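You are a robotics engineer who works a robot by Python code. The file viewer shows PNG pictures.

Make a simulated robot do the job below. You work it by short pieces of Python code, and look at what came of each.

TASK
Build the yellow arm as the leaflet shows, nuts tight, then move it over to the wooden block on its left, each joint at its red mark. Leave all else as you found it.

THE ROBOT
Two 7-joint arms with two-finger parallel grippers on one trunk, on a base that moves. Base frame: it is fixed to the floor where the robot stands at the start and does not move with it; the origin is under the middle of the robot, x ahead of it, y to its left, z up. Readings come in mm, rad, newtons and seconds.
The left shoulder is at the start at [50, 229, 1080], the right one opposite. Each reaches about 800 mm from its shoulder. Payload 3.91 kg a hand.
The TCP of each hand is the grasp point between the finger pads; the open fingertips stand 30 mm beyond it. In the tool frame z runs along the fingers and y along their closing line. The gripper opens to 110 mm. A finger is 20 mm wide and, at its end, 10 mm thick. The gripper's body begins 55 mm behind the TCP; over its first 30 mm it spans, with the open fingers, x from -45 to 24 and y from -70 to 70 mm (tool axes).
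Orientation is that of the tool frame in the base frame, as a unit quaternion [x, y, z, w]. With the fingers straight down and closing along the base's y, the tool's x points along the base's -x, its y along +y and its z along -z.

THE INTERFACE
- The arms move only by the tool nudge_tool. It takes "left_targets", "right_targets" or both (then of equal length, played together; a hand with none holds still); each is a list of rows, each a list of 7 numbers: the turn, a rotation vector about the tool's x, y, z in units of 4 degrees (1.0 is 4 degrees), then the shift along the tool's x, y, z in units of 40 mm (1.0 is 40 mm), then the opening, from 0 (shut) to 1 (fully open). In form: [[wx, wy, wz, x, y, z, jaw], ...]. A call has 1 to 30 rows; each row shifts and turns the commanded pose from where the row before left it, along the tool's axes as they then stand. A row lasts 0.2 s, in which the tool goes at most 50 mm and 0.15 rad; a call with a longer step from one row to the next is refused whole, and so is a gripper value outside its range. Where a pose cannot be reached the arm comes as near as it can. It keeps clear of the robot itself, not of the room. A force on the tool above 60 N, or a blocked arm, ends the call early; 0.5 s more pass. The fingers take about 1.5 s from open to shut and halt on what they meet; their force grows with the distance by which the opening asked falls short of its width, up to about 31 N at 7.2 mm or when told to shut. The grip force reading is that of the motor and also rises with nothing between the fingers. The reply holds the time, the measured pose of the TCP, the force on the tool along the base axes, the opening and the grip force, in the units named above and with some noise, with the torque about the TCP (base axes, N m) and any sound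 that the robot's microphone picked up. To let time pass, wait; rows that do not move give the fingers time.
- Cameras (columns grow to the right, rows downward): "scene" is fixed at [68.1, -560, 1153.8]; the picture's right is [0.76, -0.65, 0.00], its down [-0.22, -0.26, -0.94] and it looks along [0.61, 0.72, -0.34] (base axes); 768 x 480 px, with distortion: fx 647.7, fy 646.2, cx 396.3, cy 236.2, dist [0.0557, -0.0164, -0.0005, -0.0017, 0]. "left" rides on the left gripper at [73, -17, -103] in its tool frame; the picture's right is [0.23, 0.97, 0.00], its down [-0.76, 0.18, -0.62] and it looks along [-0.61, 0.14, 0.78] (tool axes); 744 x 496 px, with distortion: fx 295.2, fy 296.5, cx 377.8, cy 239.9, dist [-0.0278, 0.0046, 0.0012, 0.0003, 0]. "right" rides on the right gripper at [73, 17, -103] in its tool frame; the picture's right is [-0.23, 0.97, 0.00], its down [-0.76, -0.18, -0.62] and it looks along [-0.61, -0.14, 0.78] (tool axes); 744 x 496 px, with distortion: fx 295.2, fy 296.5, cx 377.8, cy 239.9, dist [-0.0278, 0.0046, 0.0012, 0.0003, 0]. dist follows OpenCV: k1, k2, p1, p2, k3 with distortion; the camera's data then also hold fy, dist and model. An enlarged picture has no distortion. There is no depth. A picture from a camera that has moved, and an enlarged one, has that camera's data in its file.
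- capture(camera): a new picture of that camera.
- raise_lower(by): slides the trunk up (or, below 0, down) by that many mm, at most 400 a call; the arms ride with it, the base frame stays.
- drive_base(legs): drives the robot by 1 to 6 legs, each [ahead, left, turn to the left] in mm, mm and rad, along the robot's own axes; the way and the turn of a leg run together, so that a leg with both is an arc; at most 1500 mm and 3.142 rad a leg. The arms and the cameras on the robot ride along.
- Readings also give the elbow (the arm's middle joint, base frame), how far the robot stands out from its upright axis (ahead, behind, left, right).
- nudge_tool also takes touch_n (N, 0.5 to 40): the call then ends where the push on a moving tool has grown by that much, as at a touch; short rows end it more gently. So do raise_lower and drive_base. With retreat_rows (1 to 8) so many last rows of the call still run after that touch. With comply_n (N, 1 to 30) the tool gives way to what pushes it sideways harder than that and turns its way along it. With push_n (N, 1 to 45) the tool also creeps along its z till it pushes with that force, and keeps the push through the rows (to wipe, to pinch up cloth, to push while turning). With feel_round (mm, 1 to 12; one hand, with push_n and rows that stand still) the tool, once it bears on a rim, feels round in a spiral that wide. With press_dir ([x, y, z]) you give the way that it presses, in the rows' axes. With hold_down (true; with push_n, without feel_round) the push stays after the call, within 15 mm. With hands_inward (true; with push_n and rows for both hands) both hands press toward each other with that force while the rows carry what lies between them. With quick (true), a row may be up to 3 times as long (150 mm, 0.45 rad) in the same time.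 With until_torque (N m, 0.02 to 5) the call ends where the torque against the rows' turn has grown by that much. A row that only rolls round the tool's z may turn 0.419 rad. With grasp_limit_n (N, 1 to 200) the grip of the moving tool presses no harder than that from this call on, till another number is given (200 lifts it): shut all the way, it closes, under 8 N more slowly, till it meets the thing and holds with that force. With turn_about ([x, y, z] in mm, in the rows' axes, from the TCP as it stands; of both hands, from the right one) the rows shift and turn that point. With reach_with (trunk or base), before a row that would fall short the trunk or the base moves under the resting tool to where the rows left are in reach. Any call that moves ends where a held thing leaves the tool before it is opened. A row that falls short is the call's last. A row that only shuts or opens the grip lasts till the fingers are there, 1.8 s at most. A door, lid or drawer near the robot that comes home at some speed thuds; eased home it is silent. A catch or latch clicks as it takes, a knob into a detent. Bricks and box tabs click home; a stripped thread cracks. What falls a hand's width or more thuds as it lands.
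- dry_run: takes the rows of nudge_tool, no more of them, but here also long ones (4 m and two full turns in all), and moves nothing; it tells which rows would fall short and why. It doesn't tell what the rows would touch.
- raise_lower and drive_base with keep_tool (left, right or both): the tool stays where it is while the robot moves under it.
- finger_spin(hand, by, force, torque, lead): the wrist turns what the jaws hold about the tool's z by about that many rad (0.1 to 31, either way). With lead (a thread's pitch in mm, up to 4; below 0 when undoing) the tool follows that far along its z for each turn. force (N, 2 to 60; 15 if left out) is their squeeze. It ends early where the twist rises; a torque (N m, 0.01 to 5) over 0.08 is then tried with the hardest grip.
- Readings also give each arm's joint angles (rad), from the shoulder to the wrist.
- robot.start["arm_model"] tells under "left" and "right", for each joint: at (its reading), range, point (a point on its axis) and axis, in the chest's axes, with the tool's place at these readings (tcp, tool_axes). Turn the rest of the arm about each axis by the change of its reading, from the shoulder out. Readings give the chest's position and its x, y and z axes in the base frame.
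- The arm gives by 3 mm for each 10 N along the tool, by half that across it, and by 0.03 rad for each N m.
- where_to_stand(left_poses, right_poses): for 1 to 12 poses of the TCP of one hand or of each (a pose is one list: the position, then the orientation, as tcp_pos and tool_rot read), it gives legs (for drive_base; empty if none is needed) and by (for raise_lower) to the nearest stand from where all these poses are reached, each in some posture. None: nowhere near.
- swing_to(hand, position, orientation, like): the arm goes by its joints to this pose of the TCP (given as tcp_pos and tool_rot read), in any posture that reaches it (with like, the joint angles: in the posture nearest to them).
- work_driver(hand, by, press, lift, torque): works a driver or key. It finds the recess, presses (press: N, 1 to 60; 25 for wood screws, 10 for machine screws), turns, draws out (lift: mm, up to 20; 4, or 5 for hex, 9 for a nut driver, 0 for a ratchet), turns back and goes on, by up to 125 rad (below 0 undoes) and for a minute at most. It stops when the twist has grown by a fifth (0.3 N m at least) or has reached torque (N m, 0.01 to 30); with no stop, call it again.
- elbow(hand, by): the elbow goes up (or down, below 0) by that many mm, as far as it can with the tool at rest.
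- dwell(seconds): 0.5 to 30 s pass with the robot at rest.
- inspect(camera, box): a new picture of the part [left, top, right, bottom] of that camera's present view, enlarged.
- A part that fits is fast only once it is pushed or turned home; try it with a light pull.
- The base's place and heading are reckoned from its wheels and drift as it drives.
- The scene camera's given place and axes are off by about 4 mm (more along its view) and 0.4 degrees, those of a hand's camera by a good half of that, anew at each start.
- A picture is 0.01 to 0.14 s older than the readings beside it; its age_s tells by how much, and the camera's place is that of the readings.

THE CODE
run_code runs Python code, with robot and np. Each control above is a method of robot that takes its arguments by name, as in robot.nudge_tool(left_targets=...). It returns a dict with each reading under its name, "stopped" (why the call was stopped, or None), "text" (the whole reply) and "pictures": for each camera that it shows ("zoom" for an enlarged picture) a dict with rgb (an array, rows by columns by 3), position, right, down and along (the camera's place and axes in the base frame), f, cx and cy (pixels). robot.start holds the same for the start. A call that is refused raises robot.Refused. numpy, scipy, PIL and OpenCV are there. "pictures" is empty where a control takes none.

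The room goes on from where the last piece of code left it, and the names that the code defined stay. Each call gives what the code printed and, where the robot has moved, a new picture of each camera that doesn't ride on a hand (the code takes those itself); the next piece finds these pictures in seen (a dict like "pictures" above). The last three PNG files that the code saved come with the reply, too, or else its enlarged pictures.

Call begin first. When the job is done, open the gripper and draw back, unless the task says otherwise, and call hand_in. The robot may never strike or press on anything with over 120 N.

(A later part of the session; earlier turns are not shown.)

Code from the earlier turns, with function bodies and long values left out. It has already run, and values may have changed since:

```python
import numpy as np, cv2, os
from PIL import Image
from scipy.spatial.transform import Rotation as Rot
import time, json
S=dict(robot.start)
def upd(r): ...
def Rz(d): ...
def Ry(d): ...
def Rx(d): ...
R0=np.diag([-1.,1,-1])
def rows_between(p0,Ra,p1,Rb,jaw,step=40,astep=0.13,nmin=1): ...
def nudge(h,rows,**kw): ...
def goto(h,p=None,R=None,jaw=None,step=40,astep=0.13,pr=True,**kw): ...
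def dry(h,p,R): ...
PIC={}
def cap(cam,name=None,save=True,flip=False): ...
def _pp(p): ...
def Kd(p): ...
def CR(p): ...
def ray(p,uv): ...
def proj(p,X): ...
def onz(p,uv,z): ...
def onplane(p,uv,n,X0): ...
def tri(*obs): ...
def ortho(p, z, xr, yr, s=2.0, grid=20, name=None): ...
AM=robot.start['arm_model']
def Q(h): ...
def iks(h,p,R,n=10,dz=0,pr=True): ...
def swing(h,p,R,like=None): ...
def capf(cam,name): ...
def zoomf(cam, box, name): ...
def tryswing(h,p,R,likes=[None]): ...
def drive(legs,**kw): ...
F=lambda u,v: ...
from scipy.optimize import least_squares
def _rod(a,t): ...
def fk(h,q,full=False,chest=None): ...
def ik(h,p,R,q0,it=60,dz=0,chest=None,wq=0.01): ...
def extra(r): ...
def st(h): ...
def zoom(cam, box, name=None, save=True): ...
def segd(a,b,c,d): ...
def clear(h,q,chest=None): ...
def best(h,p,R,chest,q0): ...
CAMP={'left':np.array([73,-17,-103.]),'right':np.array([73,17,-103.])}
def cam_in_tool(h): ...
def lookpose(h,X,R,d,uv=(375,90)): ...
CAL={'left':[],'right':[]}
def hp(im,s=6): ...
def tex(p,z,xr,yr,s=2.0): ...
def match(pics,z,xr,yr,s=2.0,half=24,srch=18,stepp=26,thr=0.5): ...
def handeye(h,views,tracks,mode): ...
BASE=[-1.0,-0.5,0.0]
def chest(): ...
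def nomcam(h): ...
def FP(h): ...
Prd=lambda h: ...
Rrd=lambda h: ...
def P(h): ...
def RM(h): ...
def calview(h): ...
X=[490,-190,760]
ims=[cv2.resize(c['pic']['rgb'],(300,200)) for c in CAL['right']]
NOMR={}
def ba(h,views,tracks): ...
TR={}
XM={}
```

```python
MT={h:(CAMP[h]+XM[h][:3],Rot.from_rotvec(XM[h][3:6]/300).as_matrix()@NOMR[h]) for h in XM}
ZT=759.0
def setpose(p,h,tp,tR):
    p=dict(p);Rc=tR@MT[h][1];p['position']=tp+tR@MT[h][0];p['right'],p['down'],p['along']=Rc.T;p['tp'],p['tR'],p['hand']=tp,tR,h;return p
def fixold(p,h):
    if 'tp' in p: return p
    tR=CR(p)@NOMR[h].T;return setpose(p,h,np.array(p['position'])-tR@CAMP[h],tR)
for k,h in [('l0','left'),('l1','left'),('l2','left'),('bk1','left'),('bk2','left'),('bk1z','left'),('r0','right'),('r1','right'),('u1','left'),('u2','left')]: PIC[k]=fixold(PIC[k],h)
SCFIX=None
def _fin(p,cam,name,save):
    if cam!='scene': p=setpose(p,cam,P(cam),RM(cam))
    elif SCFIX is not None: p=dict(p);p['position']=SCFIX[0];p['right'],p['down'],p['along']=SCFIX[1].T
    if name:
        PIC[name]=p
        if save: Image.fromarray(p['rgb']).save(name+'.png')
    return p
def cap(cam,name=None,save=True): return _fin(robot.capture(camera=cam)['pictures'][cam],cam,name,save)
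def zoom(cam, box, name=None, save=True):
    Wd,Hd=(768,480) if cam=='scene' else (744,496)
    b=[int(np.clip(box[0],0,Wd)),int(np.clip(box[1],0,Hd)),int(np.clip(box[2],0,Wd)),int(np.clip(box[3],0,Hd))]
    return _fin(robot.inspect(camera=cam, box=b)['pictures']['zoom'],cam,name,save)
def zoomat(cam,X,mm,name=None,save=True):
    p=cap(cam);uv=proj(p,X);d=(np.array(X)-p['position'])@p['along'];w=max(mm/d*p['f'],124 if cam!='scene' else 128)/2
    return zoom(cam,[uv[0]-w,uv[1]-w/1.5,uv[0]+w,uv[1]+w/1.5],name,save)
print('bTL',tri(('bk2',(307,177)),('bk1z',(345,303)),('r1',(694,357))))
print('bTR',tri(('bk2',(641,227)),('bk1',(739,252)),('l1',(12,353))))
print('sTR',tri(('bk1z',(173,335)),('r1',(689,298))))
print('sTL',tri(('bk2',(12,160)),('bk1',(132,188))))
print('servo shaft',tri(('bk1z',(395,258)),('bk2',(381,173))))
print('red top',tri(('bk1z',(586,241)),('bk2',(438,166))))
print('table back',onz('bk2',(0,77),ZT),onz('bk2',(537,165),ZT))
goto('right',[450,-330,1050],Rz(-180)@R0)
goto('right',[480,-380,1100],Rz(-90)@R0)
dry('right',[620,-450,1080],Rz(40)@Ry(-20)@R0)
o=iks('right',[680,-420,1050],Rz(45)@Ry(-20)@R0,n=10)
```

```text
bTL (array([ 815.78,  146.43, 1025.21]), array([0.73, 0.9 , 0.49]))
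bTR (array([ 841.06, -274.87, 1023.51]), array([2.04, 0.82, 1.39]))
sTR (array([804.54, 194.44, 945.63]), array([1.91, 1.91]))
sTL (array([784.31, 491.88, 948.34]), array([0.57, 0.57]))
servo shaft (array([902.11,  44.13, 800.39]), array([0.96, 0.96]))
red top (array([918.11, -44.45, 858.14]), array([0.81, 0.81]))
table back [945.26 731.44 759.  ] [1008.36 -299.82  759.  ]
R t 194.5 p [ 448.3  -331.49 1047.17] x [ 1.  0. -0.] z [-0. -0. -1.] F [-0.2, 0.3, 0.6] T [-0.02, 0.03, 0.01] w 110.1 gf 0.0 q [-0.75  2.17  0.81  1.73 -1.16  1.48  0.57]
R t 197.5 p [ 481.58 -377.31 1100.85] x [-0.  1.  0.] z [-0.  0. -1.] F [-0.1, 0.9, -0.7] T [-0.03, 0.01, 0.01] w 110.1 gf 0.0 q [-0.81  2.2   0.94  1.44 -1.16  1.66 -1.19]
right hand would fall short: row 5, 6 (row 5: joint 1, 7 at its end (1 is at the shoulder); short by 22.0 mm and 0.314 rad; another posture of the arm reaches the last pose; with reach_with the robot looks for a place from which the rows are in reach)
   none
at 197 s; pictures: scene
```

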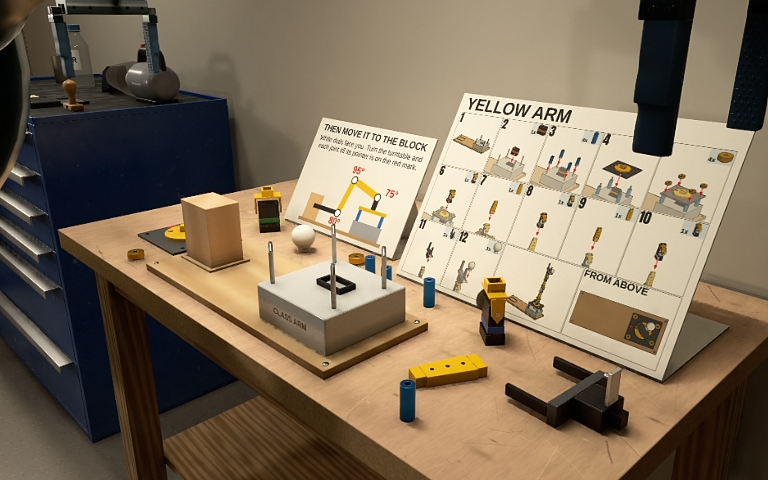

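```python
from scipy.optimize import minimize
bTL=np.array([816,146,1025.]);bTR=np.array([842,-275,1025.]);bBL=np.array([659,136,762.]);
sTL=np.array([785,493,947.]);sTR=np.array([804,195,947.]);sBL=np.array([678,486,762.])
def rectd(X,o,a,b):
    u=a-o;v=b-o;v=v-u*(u@v)/(u@u);d=X-o
    s=np.clip(d@u/(u@u),0,1);t=np.clip(d@v/(v@v),0,1)
    return np.linalg.norm(d-s[:,None]*u-t[:,None]*v,axis=1)
def spheres(h,q,ch):
    pos,Rt,pts,axs=fk(h,q,True,ch);W=pts[5];sg=1 if (pts[3]-W)@axs[4]>0 else -1
    L=[(W+sg*axs[4]*d,37 if d<200 else 50) for d in np.arange(0,301,12)]
    L+=[(W+Rt[:,2]*d,36) for d in (25,50,75)]
    L+=[(pos+Rt@np.array([x,y,z]),14) for x in (-33,12) for y in (-56,0,56) for z in (-100,-65)]
    L+=[(pos+Rt@(CAMP[h]+[5,0,-8]),32)]
    L+=[(pos+Rt@np.array([0,y,z]),12) for y in (-35,35) for z in (-30,0)]
    return np.array([l[0] for l in L]),np.array([l[1] for l in L]),pos,Rt,pts
def clr(h,q,ch,det=False):
    X,r,pos,Rt,pts=spheres(h,q,ch)
    c=np.c_[rectd(X,bTL,bTR,bBL)-r-2,rectd(X,sTL,sTR,sBL)-r-2,(1008-0.063*X[:,1]-X[:,0])-r,X[:,2]-ZT-r+15]
    if det: 
        i=np.unravel_index(c.argmin(),c.shape);return c.min(),i
    return c.min(1)
def baseok(x,y):
    # distances of the base disc from shelf, table legs and cupboard
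    sh=segd(np.array([x,y,0.]),np.array([x,y,0.]),np.array([420,608,0.]),np.array([486,-250,0.]))
    return np.array([sh-295,np.hypot(x-432,y+258)-295,np.hypot(x-435,y+303)-295,np.hypot(x-377,y-618)-295,y-(-830+0.07*x)-295])
def plan(h,G,cd,g,start,tiltmax=60,fixbase=None,bm=8):
    lo,hi=np.array(AM[h]['range']).T;G=np.array(G,float)
    def un(x): return x[:7],[x[7]*300,x[8]*300,x[9]*300,np.degrees(x[10])]
    def eq(x):
        q,ch=un(x);pos,Rt=fk(h,q,chest=ch)
        e=list((pos+Rt[:,2]*g-G)/100)+[Rt[2,1]]
        if cd is not None: e.append(Rt[:,1]@np.array([-np.sin(np.radians(cd)),np.cos(np.radians(cd)),0]))
        return np.array(e)
    def iq(x):
        q,ch=un(x);Rt=fk(h,q,chest=ch)[1]
        return np.r_[(clr(h,q,ch)-x[11]*100)/100,(baseok(ch[0],ch[1])-bm)/100,-Rt[2,2]-np.cos(np.radians(tiltmax))]
    b=[(l+0.12,u-0.12) for l,u in zip(lo,hi)]+[(-1,1),(-2,2),(900/300,1278/300),(-2.2,2.2),(-1,0.5)]
    if fixbase is not None:
        for i,v in zip((7,8,10),(fixbase[0]/300,fixbase[1]/300,np.radians(fixbase[2]))): b[i]=(v,v+1e-6)
    r=minimize(lambda x:-x[11]+0.02*(fk(h,x[:7],chest=un(x)[1])[1][2,2]+1),start,method='SLSQP',bounds=b,constraints=[{'type':'eq','fun':eq},{'type':'ineq','fun':iq}],options={'maxiter':80})
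    q,ch=un(r.x);pos,Rt=fk(h,q,chest=ch)
    print(' ',h,'ok' if np.abs(eq(r.x)).max()<0.01 else 'BAD','clr %.0f'%clr(h,q,ch,True)[0],clr(h,q,ch,True)[1],'ch',np.round(ch),'q',q,'x',Rt[:,0],'z',Rt[:,2]);return r.x
t=time.time()
for nm,G,cd,g,tm in [('servo',[908,37,783],30,20,35),('red',[918,-44,830],30,10,35),('link',[919,-143,766],5,20,60),('nutB',[912,148,767],None,24,25),('nutA',[890,237,767],None,24,25)]:
    print(nm)
    for q7,by in [(-1.0,0),(2.0,0),(1.0,-250)]:
        plan('right',G,cd,g,np.r_[0.3,1.4,1.3,0.8,-2.3,-0.7,q7,0.5,(G[1]+by)/300,1270/300,1.3,0],tm)
print(time.time()-t)
```

```text
servo
  right ok clr -33 (np.int64(7), np.int64(0)) ch [ 171. -104. 1207.  123.] q [ 2.46  2.18  0.33  0.41 -1.05 -1.27 -2.29] x [ 0.5  -0.86  0.08] z [ 0.04 -0.07 -1.  ]
  right ok clr -9 (np.int64(6), np.int64(1)) ch [ 74. 436. 901.  46.] q [ 1.55  0.94  0.97  0.39 -1.3  -1.29  0.6 ] x [-0.42  0.73 -0.55] z [ 0.27 -0.47 -0.84]
  right ok clr -33 (np.int64(5), np.int64(0)) ch [ 142. -165. 1171.   93.] q [ 1.39  0.88  2.37  0.82 -2.47 -0.86  1.34] x [-0.46  0.79 -0.41] z [ 0.21 -0.36 -0.91]
red
  right ok clr 27 (np.int64(4), np.int64(0)) ch [ 170.  -96. 1249.   83.] q [-1.03  1.74 -0.41  1.03  2.74 -0.62 -1.73] x [ 0.5  -0.86  0.12] z [ 0.06 -0.1  -0.99]
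  right ok clr -34 (np.int64(5), np.int64(0)) ch [  84.  205. 1126.   64.] q [ 0.11  1.09  0.88  0.66  0.15 -1.44  1.  ] x [-0.46  0.79 -0.41] z [ 0.2  -0.35 -0.91]
  right ok clr -33 (np.int64(4), np.int64(0)) ch [  96.  367. 1043.   59.] q [-0.04  1.73 -1.12  0.53  2.21 -0.87  0.99] x [-0.42  0.73 -0.54] z [ 0.27 -0.47 -0.84]
link
  right ok clr -6 (np.int64(8), np.int64(0)) ch [ 171. -104. 1196.   85.] q [-1.03  1.62 -0.79  0.9   0.44  0.76 -2.04] x [-0.09  0.99  0.05] z [-0.    0.05 -1.  ]
  right ok clr -3 (np.int64(8), np.int64(0)) ch [ 171. -104. 1178.   80.] q [ 2.42  1.41  2.28  1.01 -0.06  0.67  1.47] x [ 0.09 -0.99  0.06] z [ 0.   -0.06 -1.  ]
  right ok clr -35 (np.int64(12), np.int64(0)) ch [ 158.   57. 1028.   92.] q [ 1.07  1.63  2.4   0.8  -1.94 -1.23  0.73] x [-0.09  0.98 -0.18] z [ 0.02 -0.18 -0.98]
nutB
  right ok clr 34 (np.int64(3), np.int64(1)) ch [ 135.  341. 1158.   74.] q [ 1.75  1.26  2.36  0.97 -2.38 -0.63 -2.88] x [ 0.64 -0.73  0.24] z [ 0.16 -0.18 -0.97]
  right ok clr 32 (np.int64(7), np.int64(0)) ch [ 140.  296. 1060.   80.] q [ 1.61  1.27  1.89  0.9  -1.81 -1.3  -0.94] x [-0.98 -0.21  0.  ] z [-0. -0. -1.]
  right ok clr 23 (np.int64(5), np.int64(0)) ch [ 137.  342. 1262.   86.] q [-0.61  1.06 -0.52  0.17  2.54 -0.78  0.65] x [-0.64  0.72 -0.26] z [ 0.17 -0.19 -0.97]
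nutA
  right ok clr 35 (np.int64(33), np.int64(1)) ch [ 149.  177. 1098.   72.] q [ 1.63  0.6   2.04  1.17 -1.81 -1.17 -2.73] x [ 0.65 -0.76 -0.03] z [-0.02  0.03 -1.  ]
  right ok clr 21 (np.int64(41), np.int64(1)) ch [ 129.  434. 1066.   71.] q [ 1.27  1.35  2.31  0.39 -2.04 -1.54 -0.35] x [-0.97  0.12  0.21] z [-0.21  0.03 -0.98]
  right ok clr 33 (np.int64(41), np.int64(1)) ch [ 139.  314. 1175.   61.] q [ 1.63  0.69  2.45  1.09 -2.26 -0.69  0.47] x [-0.64  0.75 -0.15] z [ 0.1  -0.12 -0.99]
36.92929244041443
at 197 s; pictures: none, as the robot has not moved
```

```python
def bests(h,p,R,ch,n=12,pr=True):
    lo,hi=np.array(AM[h]['range']).T;rng=np.random.default_rng(1);out=[]
    for i in range(n):
        q,e=best(h,p,R,ch,rng.uniform(lo+.3,hi-.3))
        if e<1 and not any(np.abs(q-o).max()<0.5 for o in out): out.append(q)
    out.sort(key=lambda q:-clr(h,q,ch,True)[0])
    if pr:
        for q in out[:4]: print('   q',q,'m %.2f'%np.minimum(q-lo,hi-q).min(),'clr %.0f'%clr(h,q,ch,True)[0],[int(i) for i in clr(h,q,ch,True)[1]],'elb',fk(h,q,True,ch)[2][3].round())
    return out
for h,hd in [('right',78),('right',62),('left',-78),('left',-62)]:
    by=37+(234*np.sin(np.radians(78-abs(hd))))*(1 if h=='right' else -1)-25
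    ch=[165-0.07*by,by,1280,hd];print(h,ch,baseok(*ch[:2]).round())
    bests(h,[908,37,812],Rz(-60)@R0,ch,n=10)
```

```text
right [np.float64(164.16), np.float64(12.0), 1280, 78] [  6.  85. 120. 347. 536.]
   q [ 0.44  1.39 -1.58  0.77  2.47 -0.74  1.37] m 0.39 clr 9 [6, 0] elb [ 700.  -18. 1212.]
   q [ 0.22  1.39 -1.27  0.77 -0.8   0.77 -1.73] m 0.73 clr 8 [6, 0] elb [ 698.  -27. 1207.]
   q [ 2.97  1.82  2.53  0.77 -1.12  0.86 -1.65] m 0.00 clr 2 [7, 0] elb [ 690.  -48. 1191.]
   q [ 1.06  0.89  2.57  0.77  1.37  0.95 -2.49] m 0.00 clr -4 [7, 0] elb [ 673.  113. 1174.]
right [np.float64(159.64506011171756), np.float64(76.4991412611778), 1280, 62] [  5. 136. 174. 288. 600.]
   q [ 1.02  1.14 -2.14  0.63 -0.68  0.82 -1.82] m 0.42 clr 4 [7, 0] elb [ 683.  -13. 1196.]
   q [ 0.89  1.17 -1.83  0.63  2.24 -0.86  1.38] m 0.60 clr 0 [7, 0] elb [ 680.  -25. 1188.]
   q [ 1.17  0.73  2.57  0.63  1.13  0.92 -2.38] m 0.00 clr -3 [7, 0] elb [ 669.   88. 1177.]
   q [ 1.17  0.73  2.57  0.63 -2.01 -0.92  0.76] m 0.00 clr -3 [7, 0] elb [ 669.   88. 1177.]
left [np.float64(164.16), np.float64(12.0), 1280, -78] [  6.  85. 120. 347. 536.]
   q [ 0.6   1.41 -2.01  0.77 -0.26  0.69  2.15] m 0.56 clr 12 [6, 0] elb [ 702.   44. 1221.]
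   q [ 0.05  1.42 -1.25  0.77 -0.56  0.73  2.28] m 0.73 clr 10 [6, 0] elb [ 698.   65. 1215.]
   q [ 2.97  1.74  2.21  0.76  2.44 -0.75 -0.82] m 0.00 clr 9 [6, 0] elb [ 695.   74. 1211.]
   q [ 2.97  1.74  2.21  0.77 -0.7   0.75  2.33] m 0.00 clr 9 [6, 0] elb [ 695.   74. 1211.]
left [np.float64(168.67493988828244), np.float64(-52.4991412611778), 1280, -62] [  6.  39.  71. 407. 471.]
   q [ 1.12  1.21 -2.43  0.73 -0.42  0.73  2.21] m 0.13 clr 10 [6, 0] elb [ 695.   54. 1213.]
   q [ 0.9   1.26 -1.99  0.73  2.4  -0.78 -0.82] m 0.47 clr 7 [6, 0] elb [ 689.   74. 1205.]
   q [ 1.17  0.78  2.57  0.73 -1.94 -0.9  -1.49] m 0.00 clr -1 [7, 0] elb [ 683.  -49. 1182.]
   q [1.17 0.78 2.57 0.73 1.2  0.9  1.65] m 0.00 clr -1 [7, 0] elb [ 683.  -49. 1182.]
at 197 s; pictures: none, as the robot has not moved
```

```python
goto('right',[280,-480,1100],Rz(-90)@R0)
goto('left',[450,300,1080],Rz(50)@R0)
for p,R in [([400,150,1020],Ry(25)@Rz(20)@R0),([330,50,1020],Ry(25)@Rz(20)@R0)]:
    goto('left',p,R);upd(robot.dwell(seconds=0.5))
    pos,Rt,pts,axs=fk('left',Q('left'),True)
    print(S['stands out'],'W',pts[5],'fa',axs[4],'ax6',axs[5],'elbow',pts[3],S['robot x, y, heading'])
```

```text
R t 200.3 p [ 279.53 -480.52 1097.51] x [0. 1. 0.] z [-0.  0. -1.] F [0.4, -0.4, -1.2] T [0.0, 0.0, -0.01] w 110.1 gf 0.1 q [ 0.77  1.94 -0.46  1.95 -1.19  1.78 -1.36]
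L t 202.0 p [ 448.27  300.46 1081.69] x [-0.64 -0.77  0.  ] z [-0. -0. -1.] F [0.5, 0.8, 0.7] T [0.0, 0.0, 0.02] w 109.7 gf 0.0 q [ 2.08  1.   -1.8   1.71 -1.27  1.73 -1.56]
L t 203.8 p [ 401.36  150.87 1018.91] x [-0.85 -0.34  0.4 ] z [-0.42  0.   -0.91] F [0.3, -0.3, -0.8] T [0.04, -0.05, 0.01] w 109.7 gf 0.1 q [ 1.85  0.62 -1.77  1.65 -0.98  1.76 -1.76]
[539.0, 295.0, 460.0, 584.0] W [ 481.39  150.21 1191.22] fa [-0.54  0.84  0.04] ax6 [ 0.78  0.52 -0.36] elbow [ 303.63  392.67 1200.19] [-4.5, -1.7, 0.002]
L t 205.6 p [ 330.5    50.58 1019.38] x [-0.85 -0.34  0.4 ] z [-0.42 -0.   -0.91] F [0.2, 0.1, -0.7] T [0.02, 0.0, 0.0] w 109.7 gf 0.2 q [ 1.87  0.43 -1.73  1.81 -0.88  1.58 -1.46]
[463.0, 295.0, 397.0, 584.0] W [ 409.5    49.72 1192.76] fa [-0.21  0.97  0.09] ax6 [ 0.88  0.23 -0.41] elbow [ 326.03  337.77 1215.77] [-4.5, -1.7, 0.002]
at 206 s; pictures: scene
```

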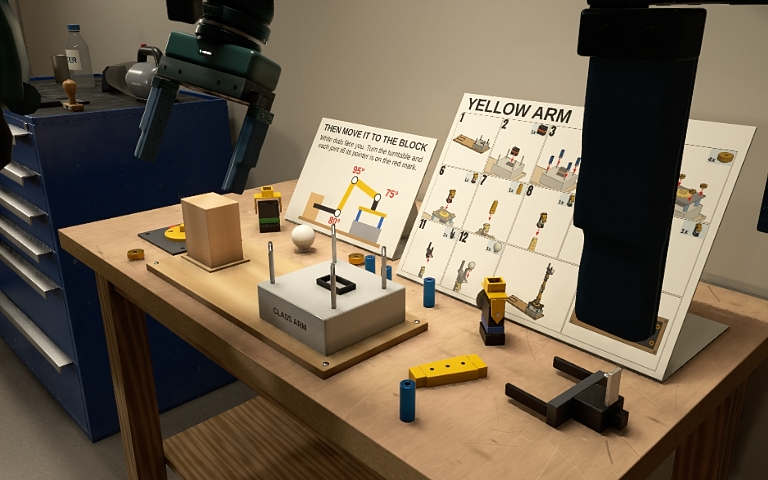

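```python
goto('left',[380,330,1100],Rz(60)@R0)
upd(robot.raise_lower(by=148))
goto('left',[250,520,1200],Rz(120)@R0)
goto('right',[60,-580,1200],Rz(-138)@R0)
print(S['stands out'],S['left_elbow'],S['right_elbow'],chest())
def syncbase():
    c=S['chest position'];b=S['robot x, y, heading'];a=np.array(S['chest axes'])
    BASE[0]=0.7*c[0]+0.3*b[0];BASE[1]=0.7*c[1]+0.3*b[1];BASE[2]=np.degrees(np.arctan2(a[0,1],a[0,0]))
def drive(legs,**kw):
    t0=S['t'];r=upd(robot.drive_base(legs=[[float(x) for x in l] for l in legs],**kw));syncbase()
    print('drive',np.round(legs,2).tolist(),'dt %.1f'%(S['t']-t0),S['robot x, y, heading'],'chest',np.round(chest(),1),'stop',r['stopped'],extra(r))
    return r
def driveby(dx,dy,**kw):
    v=Rz(-BASE[2])@np.array([dx,dy,0]);return drive([[v[0],v[1],0]],**kw)
drive([[0,0,np.radians(78)]])
st('left');st('right')
```

```text
L t 208.2 p [ 382.53  332.06 1100.83] x [-0.5  -0.86  0.  ] z [-0. -0. -1.] F [-0.1, -1.0, 0.3] T [0.07, -0.01, -0.01] w 109.7 gf 0.1 q [ 2.21  1.2  -1.8   1.91 -1.23  1.84 -1.36]
L t 213.2 p [ 250.97  520.53 1200.07] x [ 0.5  -0.86  0.  ] z [ 0. -0. -1.] F [0.0, 1.4, 0.1] T [0.0, -0.02, 0.03] w 109.7 gf 0.1 q [ 1.69  1.88 -1.28  1.96 -1.44  1.95 -0.94]
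R t 215.2 p [  59.79 -577.98 1196.37] x [0.74 0.67 0.  ] z [ 0.  0. -1.] F [0.0, -0.9, -0.1] T [-0.01, 0.02, 0.03] w 110.1 gf 0.0 q [ 1.32  2.56 -1.21  1.99 -1.29  1.68 -1.24]
[329.0, 295.0, 585.0, 637.0] [-29.0, 529.5, 1279.4] [-193.0, -415.7, 1347.9] [-1.0, -0.5, 1279.0, 0.0]
drive [[0.0, 0.0, 1.36]] dt 3.7 [2.0, -0.8, 1.367] chest [  -0.4   -1.  1282.    78.1] stop None []
L t 218.9 p [-458.3   352.86 1201.39] x [0.95 0.32 0.  ] z [ 0. -0. -1.] F [-0.4, -0.1, -0.2] T [0.01, -0.01, 0.0] w 109.7 gf 0.0 q [ 1.66  1.89 -1.26  1.97 -1.44  1.94 -0.94]
R t 218.9 p [ 577.19  -60.56 1199.93] x [-0.5   0.87  0.  ] z [-0. -0. -1.] F [-0.4, 0.0, 0.8] T [0.01, 0.0, -0.03] w 110.1 gf 0.0 q [ 1.32  2.56 -1.21  1.99 -1.29  1.68 -1.24]
at 219 s; pictures: scene
```

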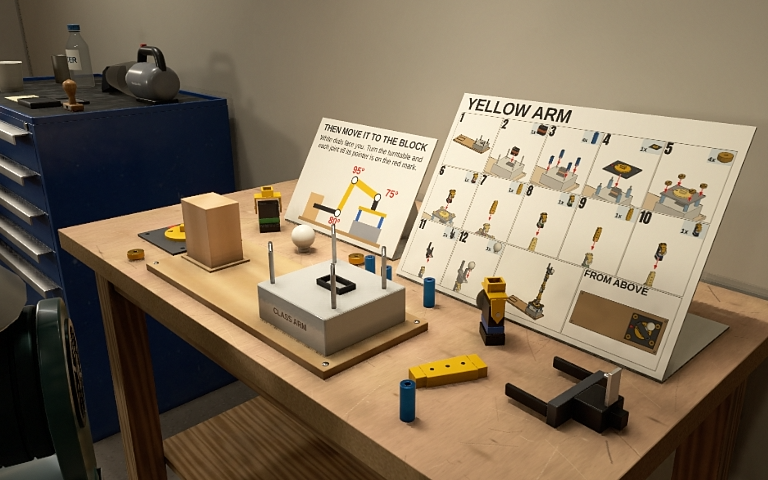

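```python
driveby(30,12)
for i in range(7):
    t0=S['t'];driveby(12,0)
```

```text
drive [[17.93, -26.88, 0.0]] dt 1.3 [27.1, 15.0, 1.365] chest [  29.3   11.5 1282.    78.1] stop None []
drive [[2.48, -11.74, 0.0]] dt 1.1 [40.4, 12.7, 1.361] chest [  40.7   11.8 1282.    78.1] stop None []
drive [[2.48, -11.74, 0.0]] dt 0.7 [54.5, 11.1, 1.363] chest [  55.1   10.5 1282.    78.1] stop None []
drive [[2.48, -11.74, 0.0]] dt 1.0 [63.7, 8.0, 1.368] chest [  65.5    9.1 1282.    78.1] stop None []
drive [[2.48, -11.74, 0.0]] dt 1.1 [73.9, 9.4, 1.365] chest [  77.3   10.7 1282.    78.1] stop None []
drive [[2.48, -11.74, 0.0]] dt 1.4 [91.7, 12.8, 1.365] chest [  90.    11.5 1282.    78.1] stop None []
drive [[2.48, -11.74, 0.0]] dt 1.2 [97.2, 10.6, 1.369] chest [ 101.    10.3 1282.    78.1] stop None []
drive [[2.48, -11.74, 0.0]] dt 1.1 [115.5, 9.4, 1.364] chest [ 114.    10.2 1282.    78.1] stop None []
at 228 s; pictures: scene
```

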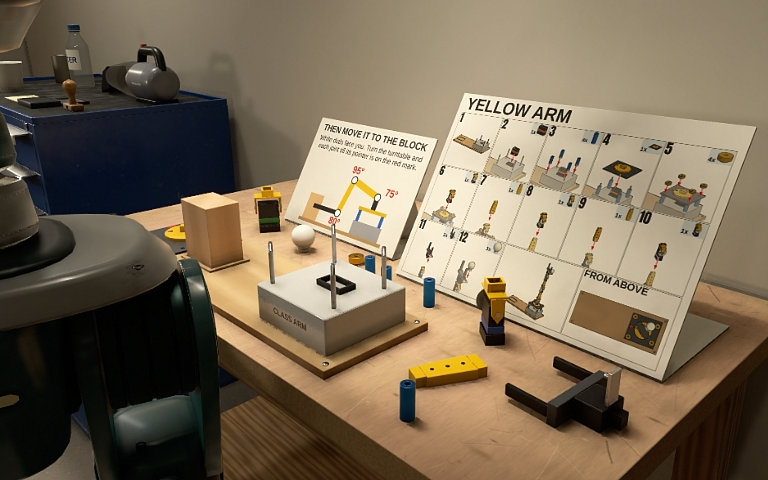

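```python
driveby(-120,0);driveby(120,0);driveby(-100,0);driveby(120,0)
zoom('scene',[100,200,400,480],'a');
```

```text
drive [[-24.77, 117.42, 0.0]] dt 1.9 [-9.5, 10.1, 1.367] chest [  -9.3   10.5 1282.    78.1] stop None []
drive [[24.78, -117.41, 0.0]] dt 1.8 [111.0, 10.7, 1.368] chest [ 109.8   10.1 1282.    78.1] stop None []
drive [[-20.68, 97.84, 0.0]] dt 1.9 [8.0, 12.6, 1.36] chest [   9.6   11.5 1282.    78. ] stop None []
drive [[24.92, -117.38, 0.0]] dt 1.8 [128.4, 9.2, 1.361] chest [ 130.5    9.8 1282.    77.9] stop None []
at 235 s; pictures: scene, a.png
```

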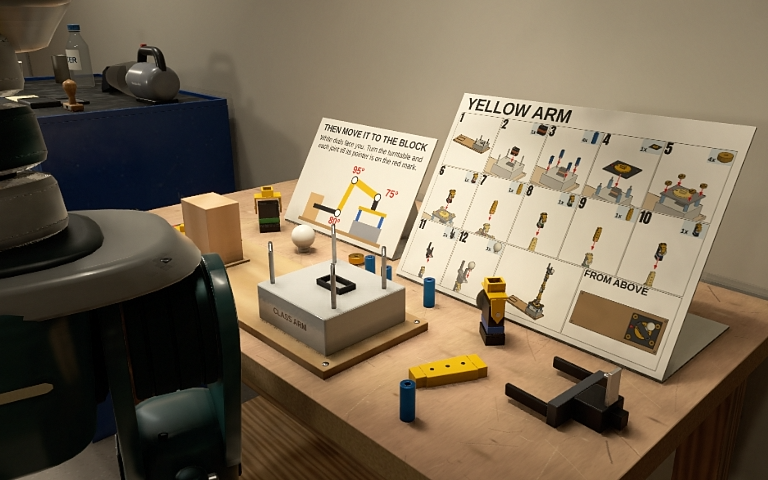

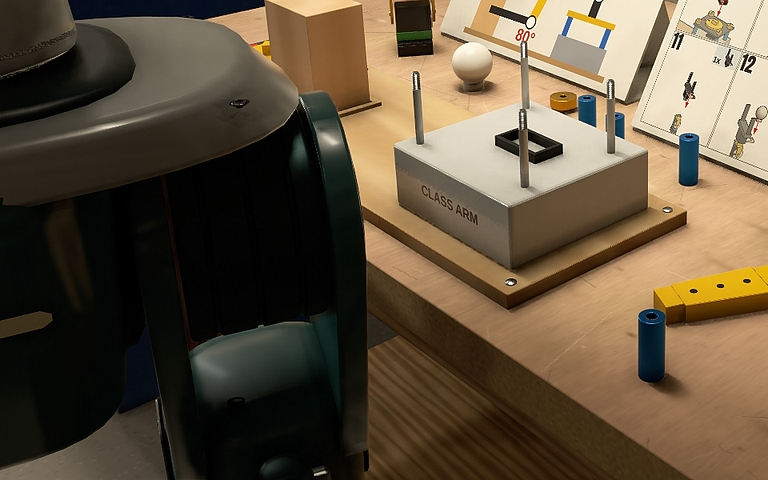

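```python
goto('right',[620,-40,1180],Rz(-180)@R0)
cap('right','n1')
def reg(p,refs,xr,yr):
    # offset (true - apparent) of picture p against reference pictures, on the table plane
    A=[];B=[]
    for r in refs:
        for t in match([r,p],ZT,xr,yr,srch=24,thr=0.45): A.append(t[0][:2]);B.append(t[1][:2])
    A=np.array(A);B=np.array(B)
    if len(A)<6: print('few',len(A));return None
    M,inl=cv2.estimateAffinePartial2D(B,A,ransacReprojThreshold=0.8)
    c=B[inl[:,0]>0].mean(0);d=M@np.r_[c,1]-c
    print('n',len(A),inl.sum(),'at',c,'shift',d,'rot %.2f deg'%np.degrees(np.arctan2(M[1,0],M[0,0])),'scale %.4f'%np.hypot(M[0,0],M[1,0]));return M
REFR=[setpose(v['pic'],'right',v['p'],v['R']) for v in CAL['right']]
REFL=[setpose(v['pic'],'left',v['p'],v['R']) for v in CAL['left']]
z=zoom('right',[190,0,560,246],'a')
reg(z,[REFR[6],REFR[13],REFR[12]],(390,680),(-340,-30));
ortho('n1',ZT,(250,700),(-300,300),1.6,50,'b');
```

```text
R t 238.7 p [ 641.56  -40.2  1184.73] x [ 0.88  0.47 -0.  ] z [ 0. -0. -1.] F [0.9, -0.3, 0.8] T [0.01, -0.01, 0.03] w 110.1 gf 0.1 q [ 1.76  2.56 -1.23  2.26 -1.4   2.02  0.59] right hand out of reach, approached as far as the arm can: row 14 (row 14: joint 2, 6 at its end (1 is at the shoulder); short by 7.0 mm and 0.122 rad)
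n 324 210 at [ 500.75 -198.66] shift [5.95 8.01] rot 0.83 deg scale 0.9961
at 239 s; pictures: scene, n1.png, a.png, b.png
```

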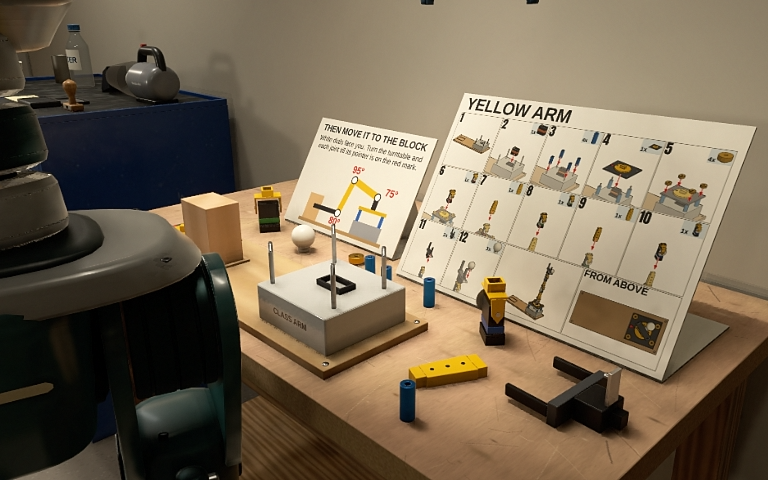

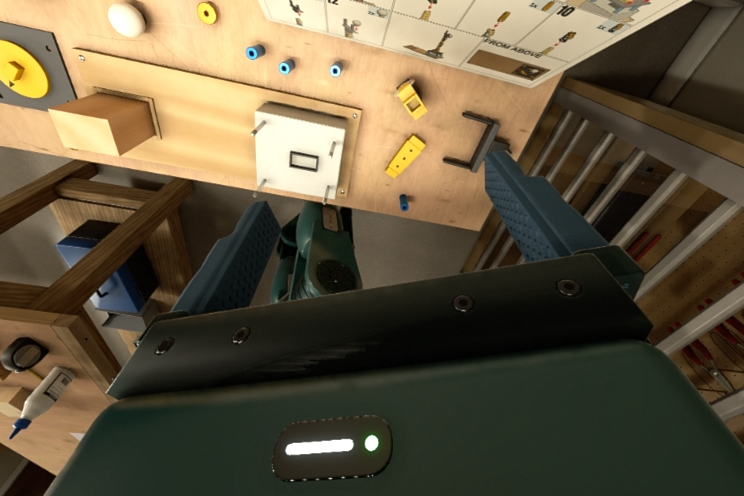

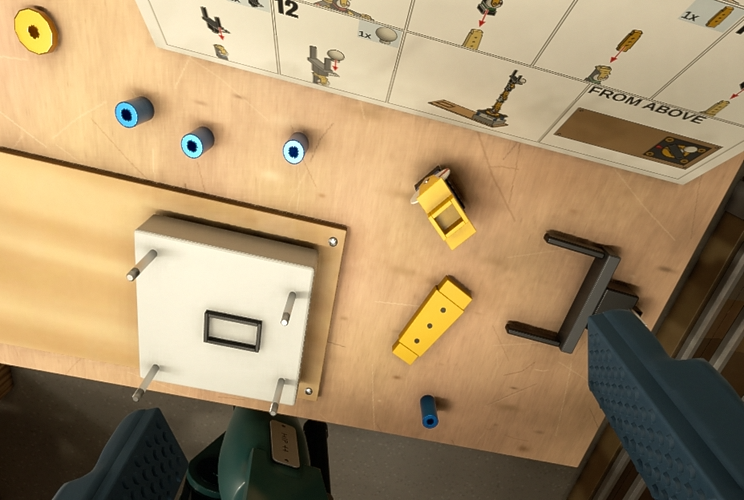

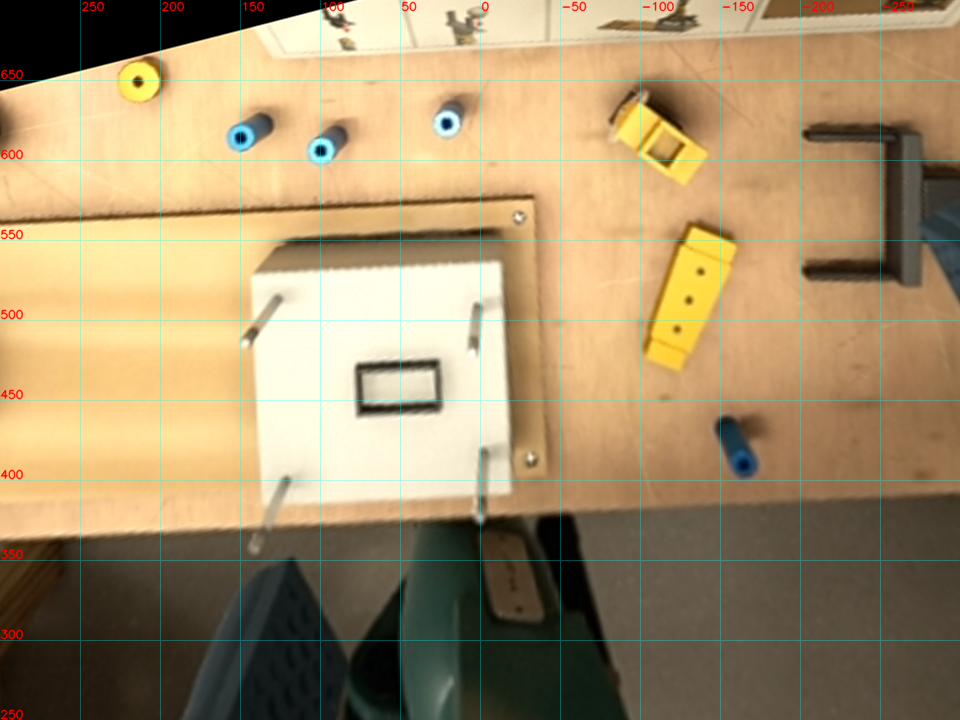

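```python
WC=[0.,0.,0.]  # odometry -> my world: theta(deg),tx,ty
ODO=list(BASE)
def syncbase():
    c=S['chest position'];b=S['robot x, y, heading'];a=np.array(S['chest axes'])
    ODO[:]=[0.7*c[0]+0.3*b[0],0.7*c[1]+0.3*b[1],np.degrees(np.arctan2(a[0,1],a[0,0]))]
    v=Rz(WC[0])@np.array([ODO[0],ODO[1],0]);BASE[:]=[v[0]+WC[1],v[1]+WC[2],ODO[2]+WC[0]]
def regrig(p,refs,xr,yr,srch=24):
    A=[];B=[]
    for r in refs:
        for t in match([r,p],ZT,xr,yr,srch=srch,thr=0.45): A.append(t[0][:2]);B.append(t[1][:2])
    A=np.array(A);B=np.array(B)
    if len(A)<8: print('few matches',len(A));return None
    M,inl=cv2.estimateAffinePartial2D(B,A,ransacReprojThreshold=0.8);k=inl[:,0]>0
    th=np.degrees(np.arctan2(M[1,0],M[0,0]));sc=np.hypot(M[0,0],M[1,0])
    c=np.array(p['position'][:2]);c2=M@np.r_[c,1]   # scale is taken about the camera's foot point
    print('reg n',len(A),k.sum(),'cam shift',c2-c,'rot %.2f'%th,'dz %.1f'%((sc-1)*(p['position'][2]-ZT)))
    return th,c,c2
def reloc(p,refs,xr,yr,srch=24):
    r=regrig(p,refs,xr,yr,srch)
    if r is None: return
    th,c,c2=r;R=Rz(th)[:2,:2]
    b=R@(np.array(BASE[:2])-c)+c2;BASE[:]=[b[0],b[1],BASE[2]+th]
    WC[0]=BASE[2]-ODO[2];t=b-Rz(WC[0])[:2,:2]@np.array(ODO[:2]);WC[1],WC[2]=t
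    print('BASE',np.round(BASE,2),'WC',np.round(WC,2))
def w2o(p,R): return Rz(-WC[0])@(np.array(p,float)-[WC[1],WC[2],0]),Rz(-WC[0])@R
def swing(h,p,R,like=None):
    kw={} if like is None else {'like':[float(x) for x in like]};p,R=w2o(p,R)
    r=upd(robot.swing_to(hand=h,position=[float(x) for x in p],orientation=[float(x) for x in Rot.from_matrix(R).as_quat()],**kw))
    st(h);return r
def elbow(h,by):
    r=upd(robot.elbow(hand=h,by=by));st(h);print('   elbow',S[h+'_elbow']);return r
reloc(PIC['a'],[REFR[6],REFR[13],REFR[12]],(390,680),(-340,-30))
print(S['chest position'],S['trunk travel left (down, up)'])
goto('right',[740,0,1170],Rz(-150)@R0)
elbow('right',200)
```

```text
reg n 324 210 cam shift [ 2.55 10.39] rot 0.83 dz -2.1
BASE [132.65  11.77  78.78] WC [0.83 2.31 0.06]
[132.4, 8.1, 1281.6] [-502.0, 1.0]
R t 239.9 p [ 738.74   -3.68 1168.52] x [ 0.87  0.5  -0.  ] z [-0.01  0.01 -1.  ] F [-0.6, 0.6, 0.9] T [0.03, -0.03, 0.03] w 110.1 gf 0.0 q [ 1.5   2.37 -1.31  1.93 -1.44  1.75  0.43]
R t 241.7 p [ 739.21   -3.56 1169.28] x [0.87 0.5  0.  ] z [-0.    0.01 -1.  ] F [-0.8, -0.3, 0.3] T [-0.02, -0.01, 0.0] w 110.1 gf 0.1 q [ 0.71  2.56 -1.28  1.93 -0.95  1.14  0.19] right hand out of reach, approached as far as the arm can: row 1
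   elbow [515.6, -183.0, 1474.7]
at 242 s; pictures: scene
```

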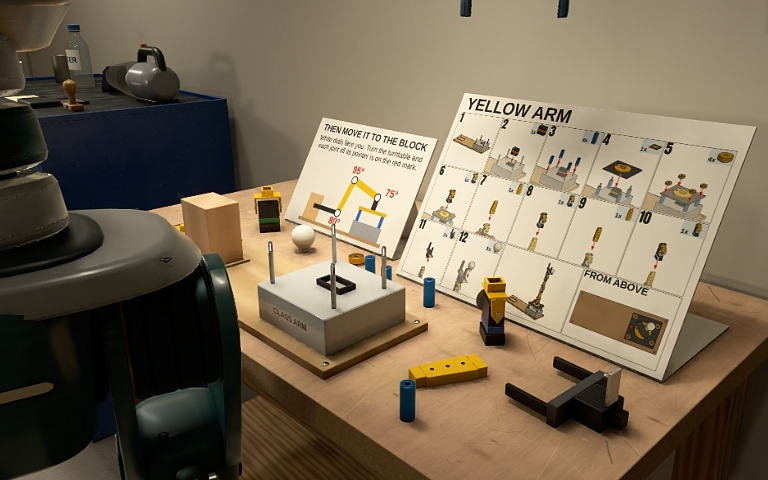

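```python
goto('right',[865,0,1110],Rz(-175)@R0)
print(S['right_elbow'])
cap('right','f1')
zoom('right',[190,0,560,246],'f1z');
```

```text
R t 243.2 p [ 867.65    3.43 1109.97] x [ 1.    0.09 -0.  ] z [ 0. -0. -1.] F [0.0, -0.2, 0.7] T [-0.01, 0.01, 0.0] w 110.1 gf 0.0 q [ 0.56  2.15 -1.3   1.35 -0.89  1.13  0.4 ]
[615.0, -120.3, 1416.6]
at 243 s; pictures: scene, f1.png, f1z.png
```

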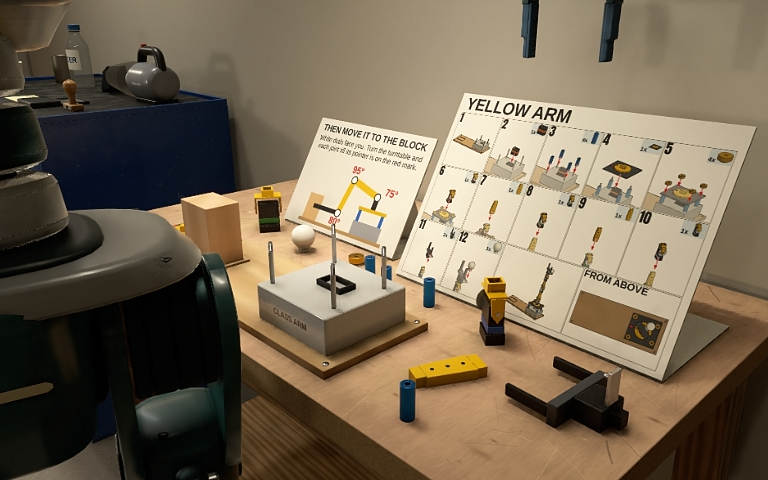

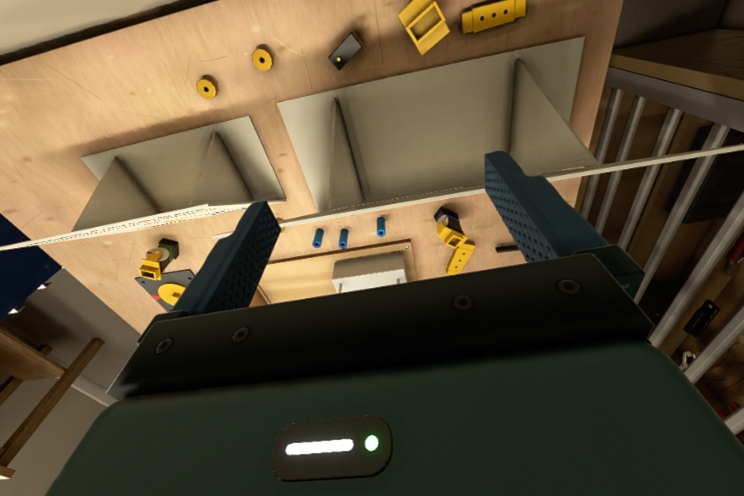

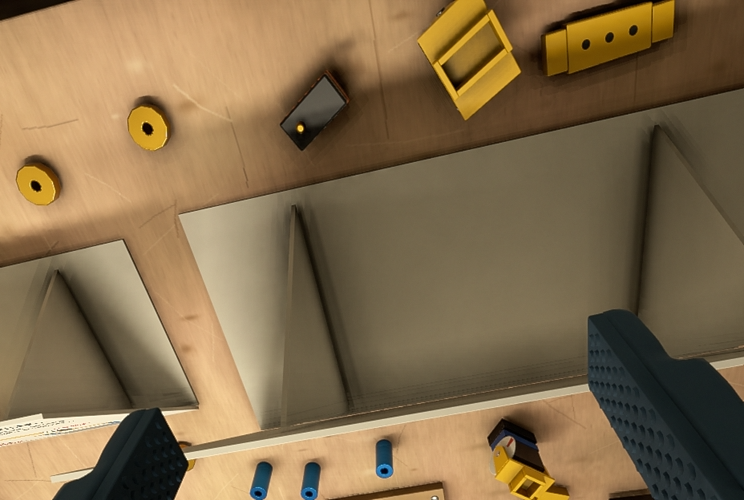

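```python
goto('right',[885,60,1110],Rz(-110)@R0)
cap('right','f2')
zoom('right',[190,0,560,246],'f2z')
goto('right',[880,-70,1110],Rz(-240)@R0)
cap('right','f3');zoom('right',[190,0,560,246],'f3z',save=False);
```

```text
R t 245.3 p [ 882.9    59.52 1109.46] x [ 0.34  0.94 -0.  ] z [ 0. -0. -1.] F [0.4, -0.6, -0.1] T [0.03, -0.01, -0.01] w 110.1 gf 0.1 q [ 0.65  2.   -1.14  1.25 -1.1   1.29 -0.58]
R t 249.3 p [ 880.96  -70.16 1111.61] x [ 0.5  -0.87 -0.  ] z [ 0.  0. -1.] F [-0.3, -1.3, -0.4] T [-0.01, -0.01, 0.01] w 110.1 gf 0.1 q [ 0.46  2.19 -1.5   1.23 -0.6   1.07  1.22]
at 249 s; pictures: scene, f2.png, f2z.png, f3.png
```

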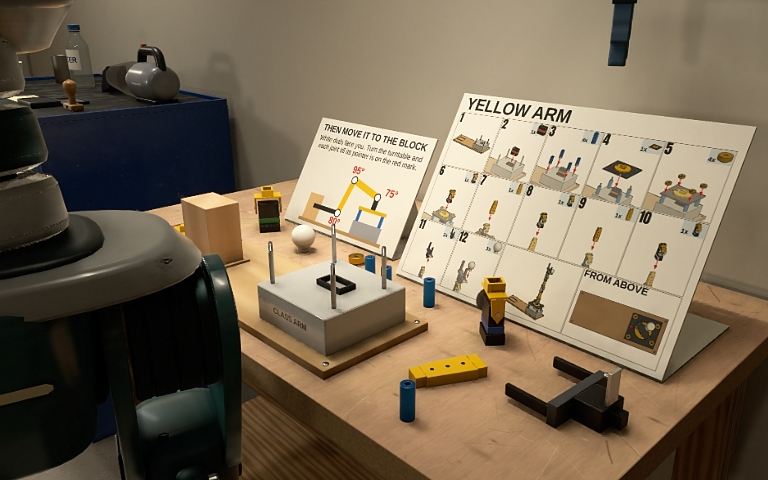

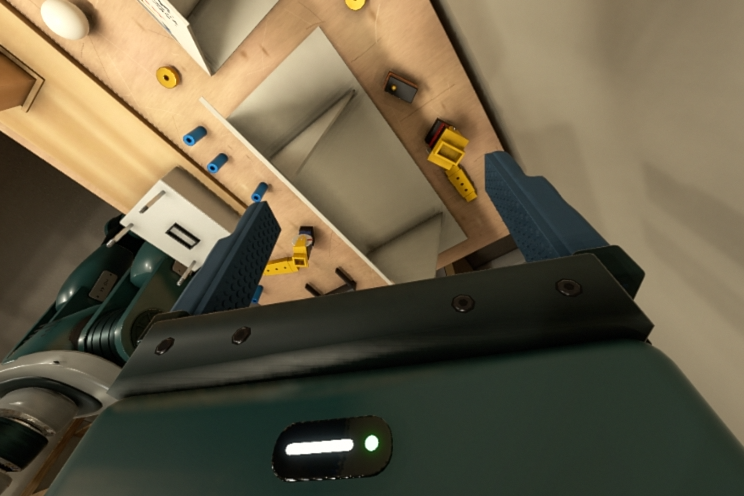

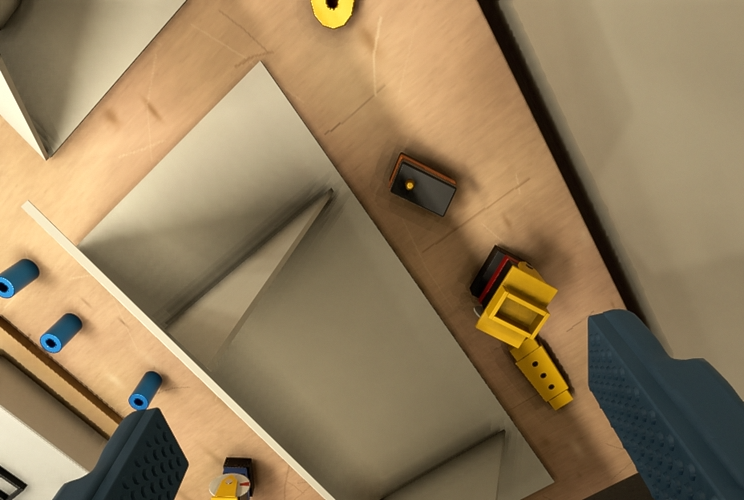

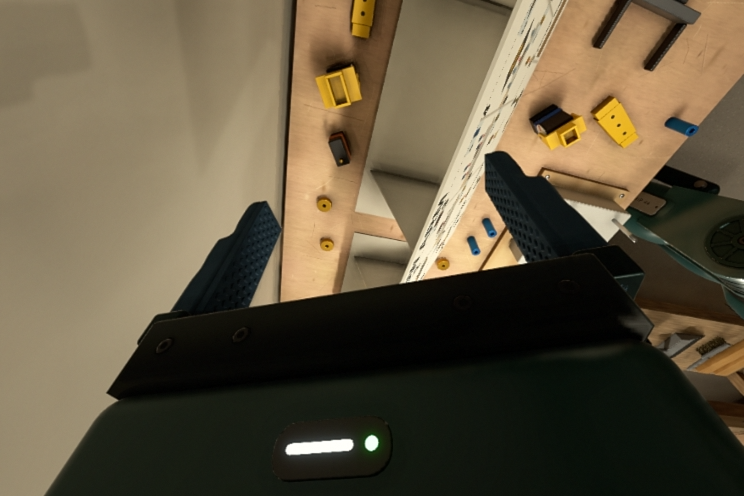

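```python
print('shaft',tri(('f1z',(300.5,128)),('f2z',(409.5,185)),('f3',(343,158))))
print('servo corner',tri(('f1z',(347,100)),('f2z',(444,216))),tri(('f1z',(303,149)),('f2z',(391,191))))
print('bTL back',tri(('f1z',(51,475)),('f2z',(28,201))),'front',tri(('f1z',(52,483)),('f2z',(22,207))))
print('edge pts',onz('f1z',(743,346),1025),onz('f2z',(333,499),1025),onz('f1',(743,145),1025))
print('brace foot',onz('f1z',(295,206),762),onz('f1z',(657,126),762),'brace top',tri(('f1z',(284,418)),('f2z',(212,372))))
print('link dot',tri(('f1z',(609.5,37.5)),('f2z',(543.5,375))))
print('nutB',onz('f1z',(147.5,128),771),onz('f3',(324,204),771),'nutA',onz('f1z',(36,186),771),onz('f3',(327,244),771))
print('wall shadow',onz('f2z',(497,0),ZT),onz('f2z',(640,310),ZT))
ortho('f1z',795,(860,960),(-20,100),7,10,'a');
ortho('f1z',858,(860,980),(-110,20),6,10,'b');
ortho('f1z',773,(860,980),(-210,-80),6,10,'c');
```

```text
shaft (array([899.84,  42.44, 796.07]), array([1.39, 1.  , 1.5 ]))
servo corner (array([910.58,  12.69, 795.31]), array([0.35, 0.35])) (array([888.59,  44.79, 793.46]), array([0.35, 0.35]))
bTL back (array([ 816.13,  144.73, 1022.43]), array([0.61, 0.61])) front (array([ 814.11,  144.38, 1024.73]), array([0.23, 0.23]))
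edge pts [ 838.74 -124.3  1025.  ] [ 825.27    0.83 1025.  ] [ 841.65 -242.8  1025.  ]
brace foot [850.53  62.21 762.  ] [ 866.03 -188.72  762.  ] brace top (array([794.52,  57.66, 966.17]), array([2.5, 2.5]))
link dot (array([ 919.26, -147.21,  776.63]), array([0.16, 0.16]))
nutB [911.59 145.91 771.  ] [911.08 145.46 771.  ] nutA [889.12 235.15 771.  ] [888.62 233.21 771.  ]
wall shadow [994.36  92.19 759.  ] [1007.91 -146.06  759.  ]
at 249 s; pictures: a.png, b.png, c.png
```

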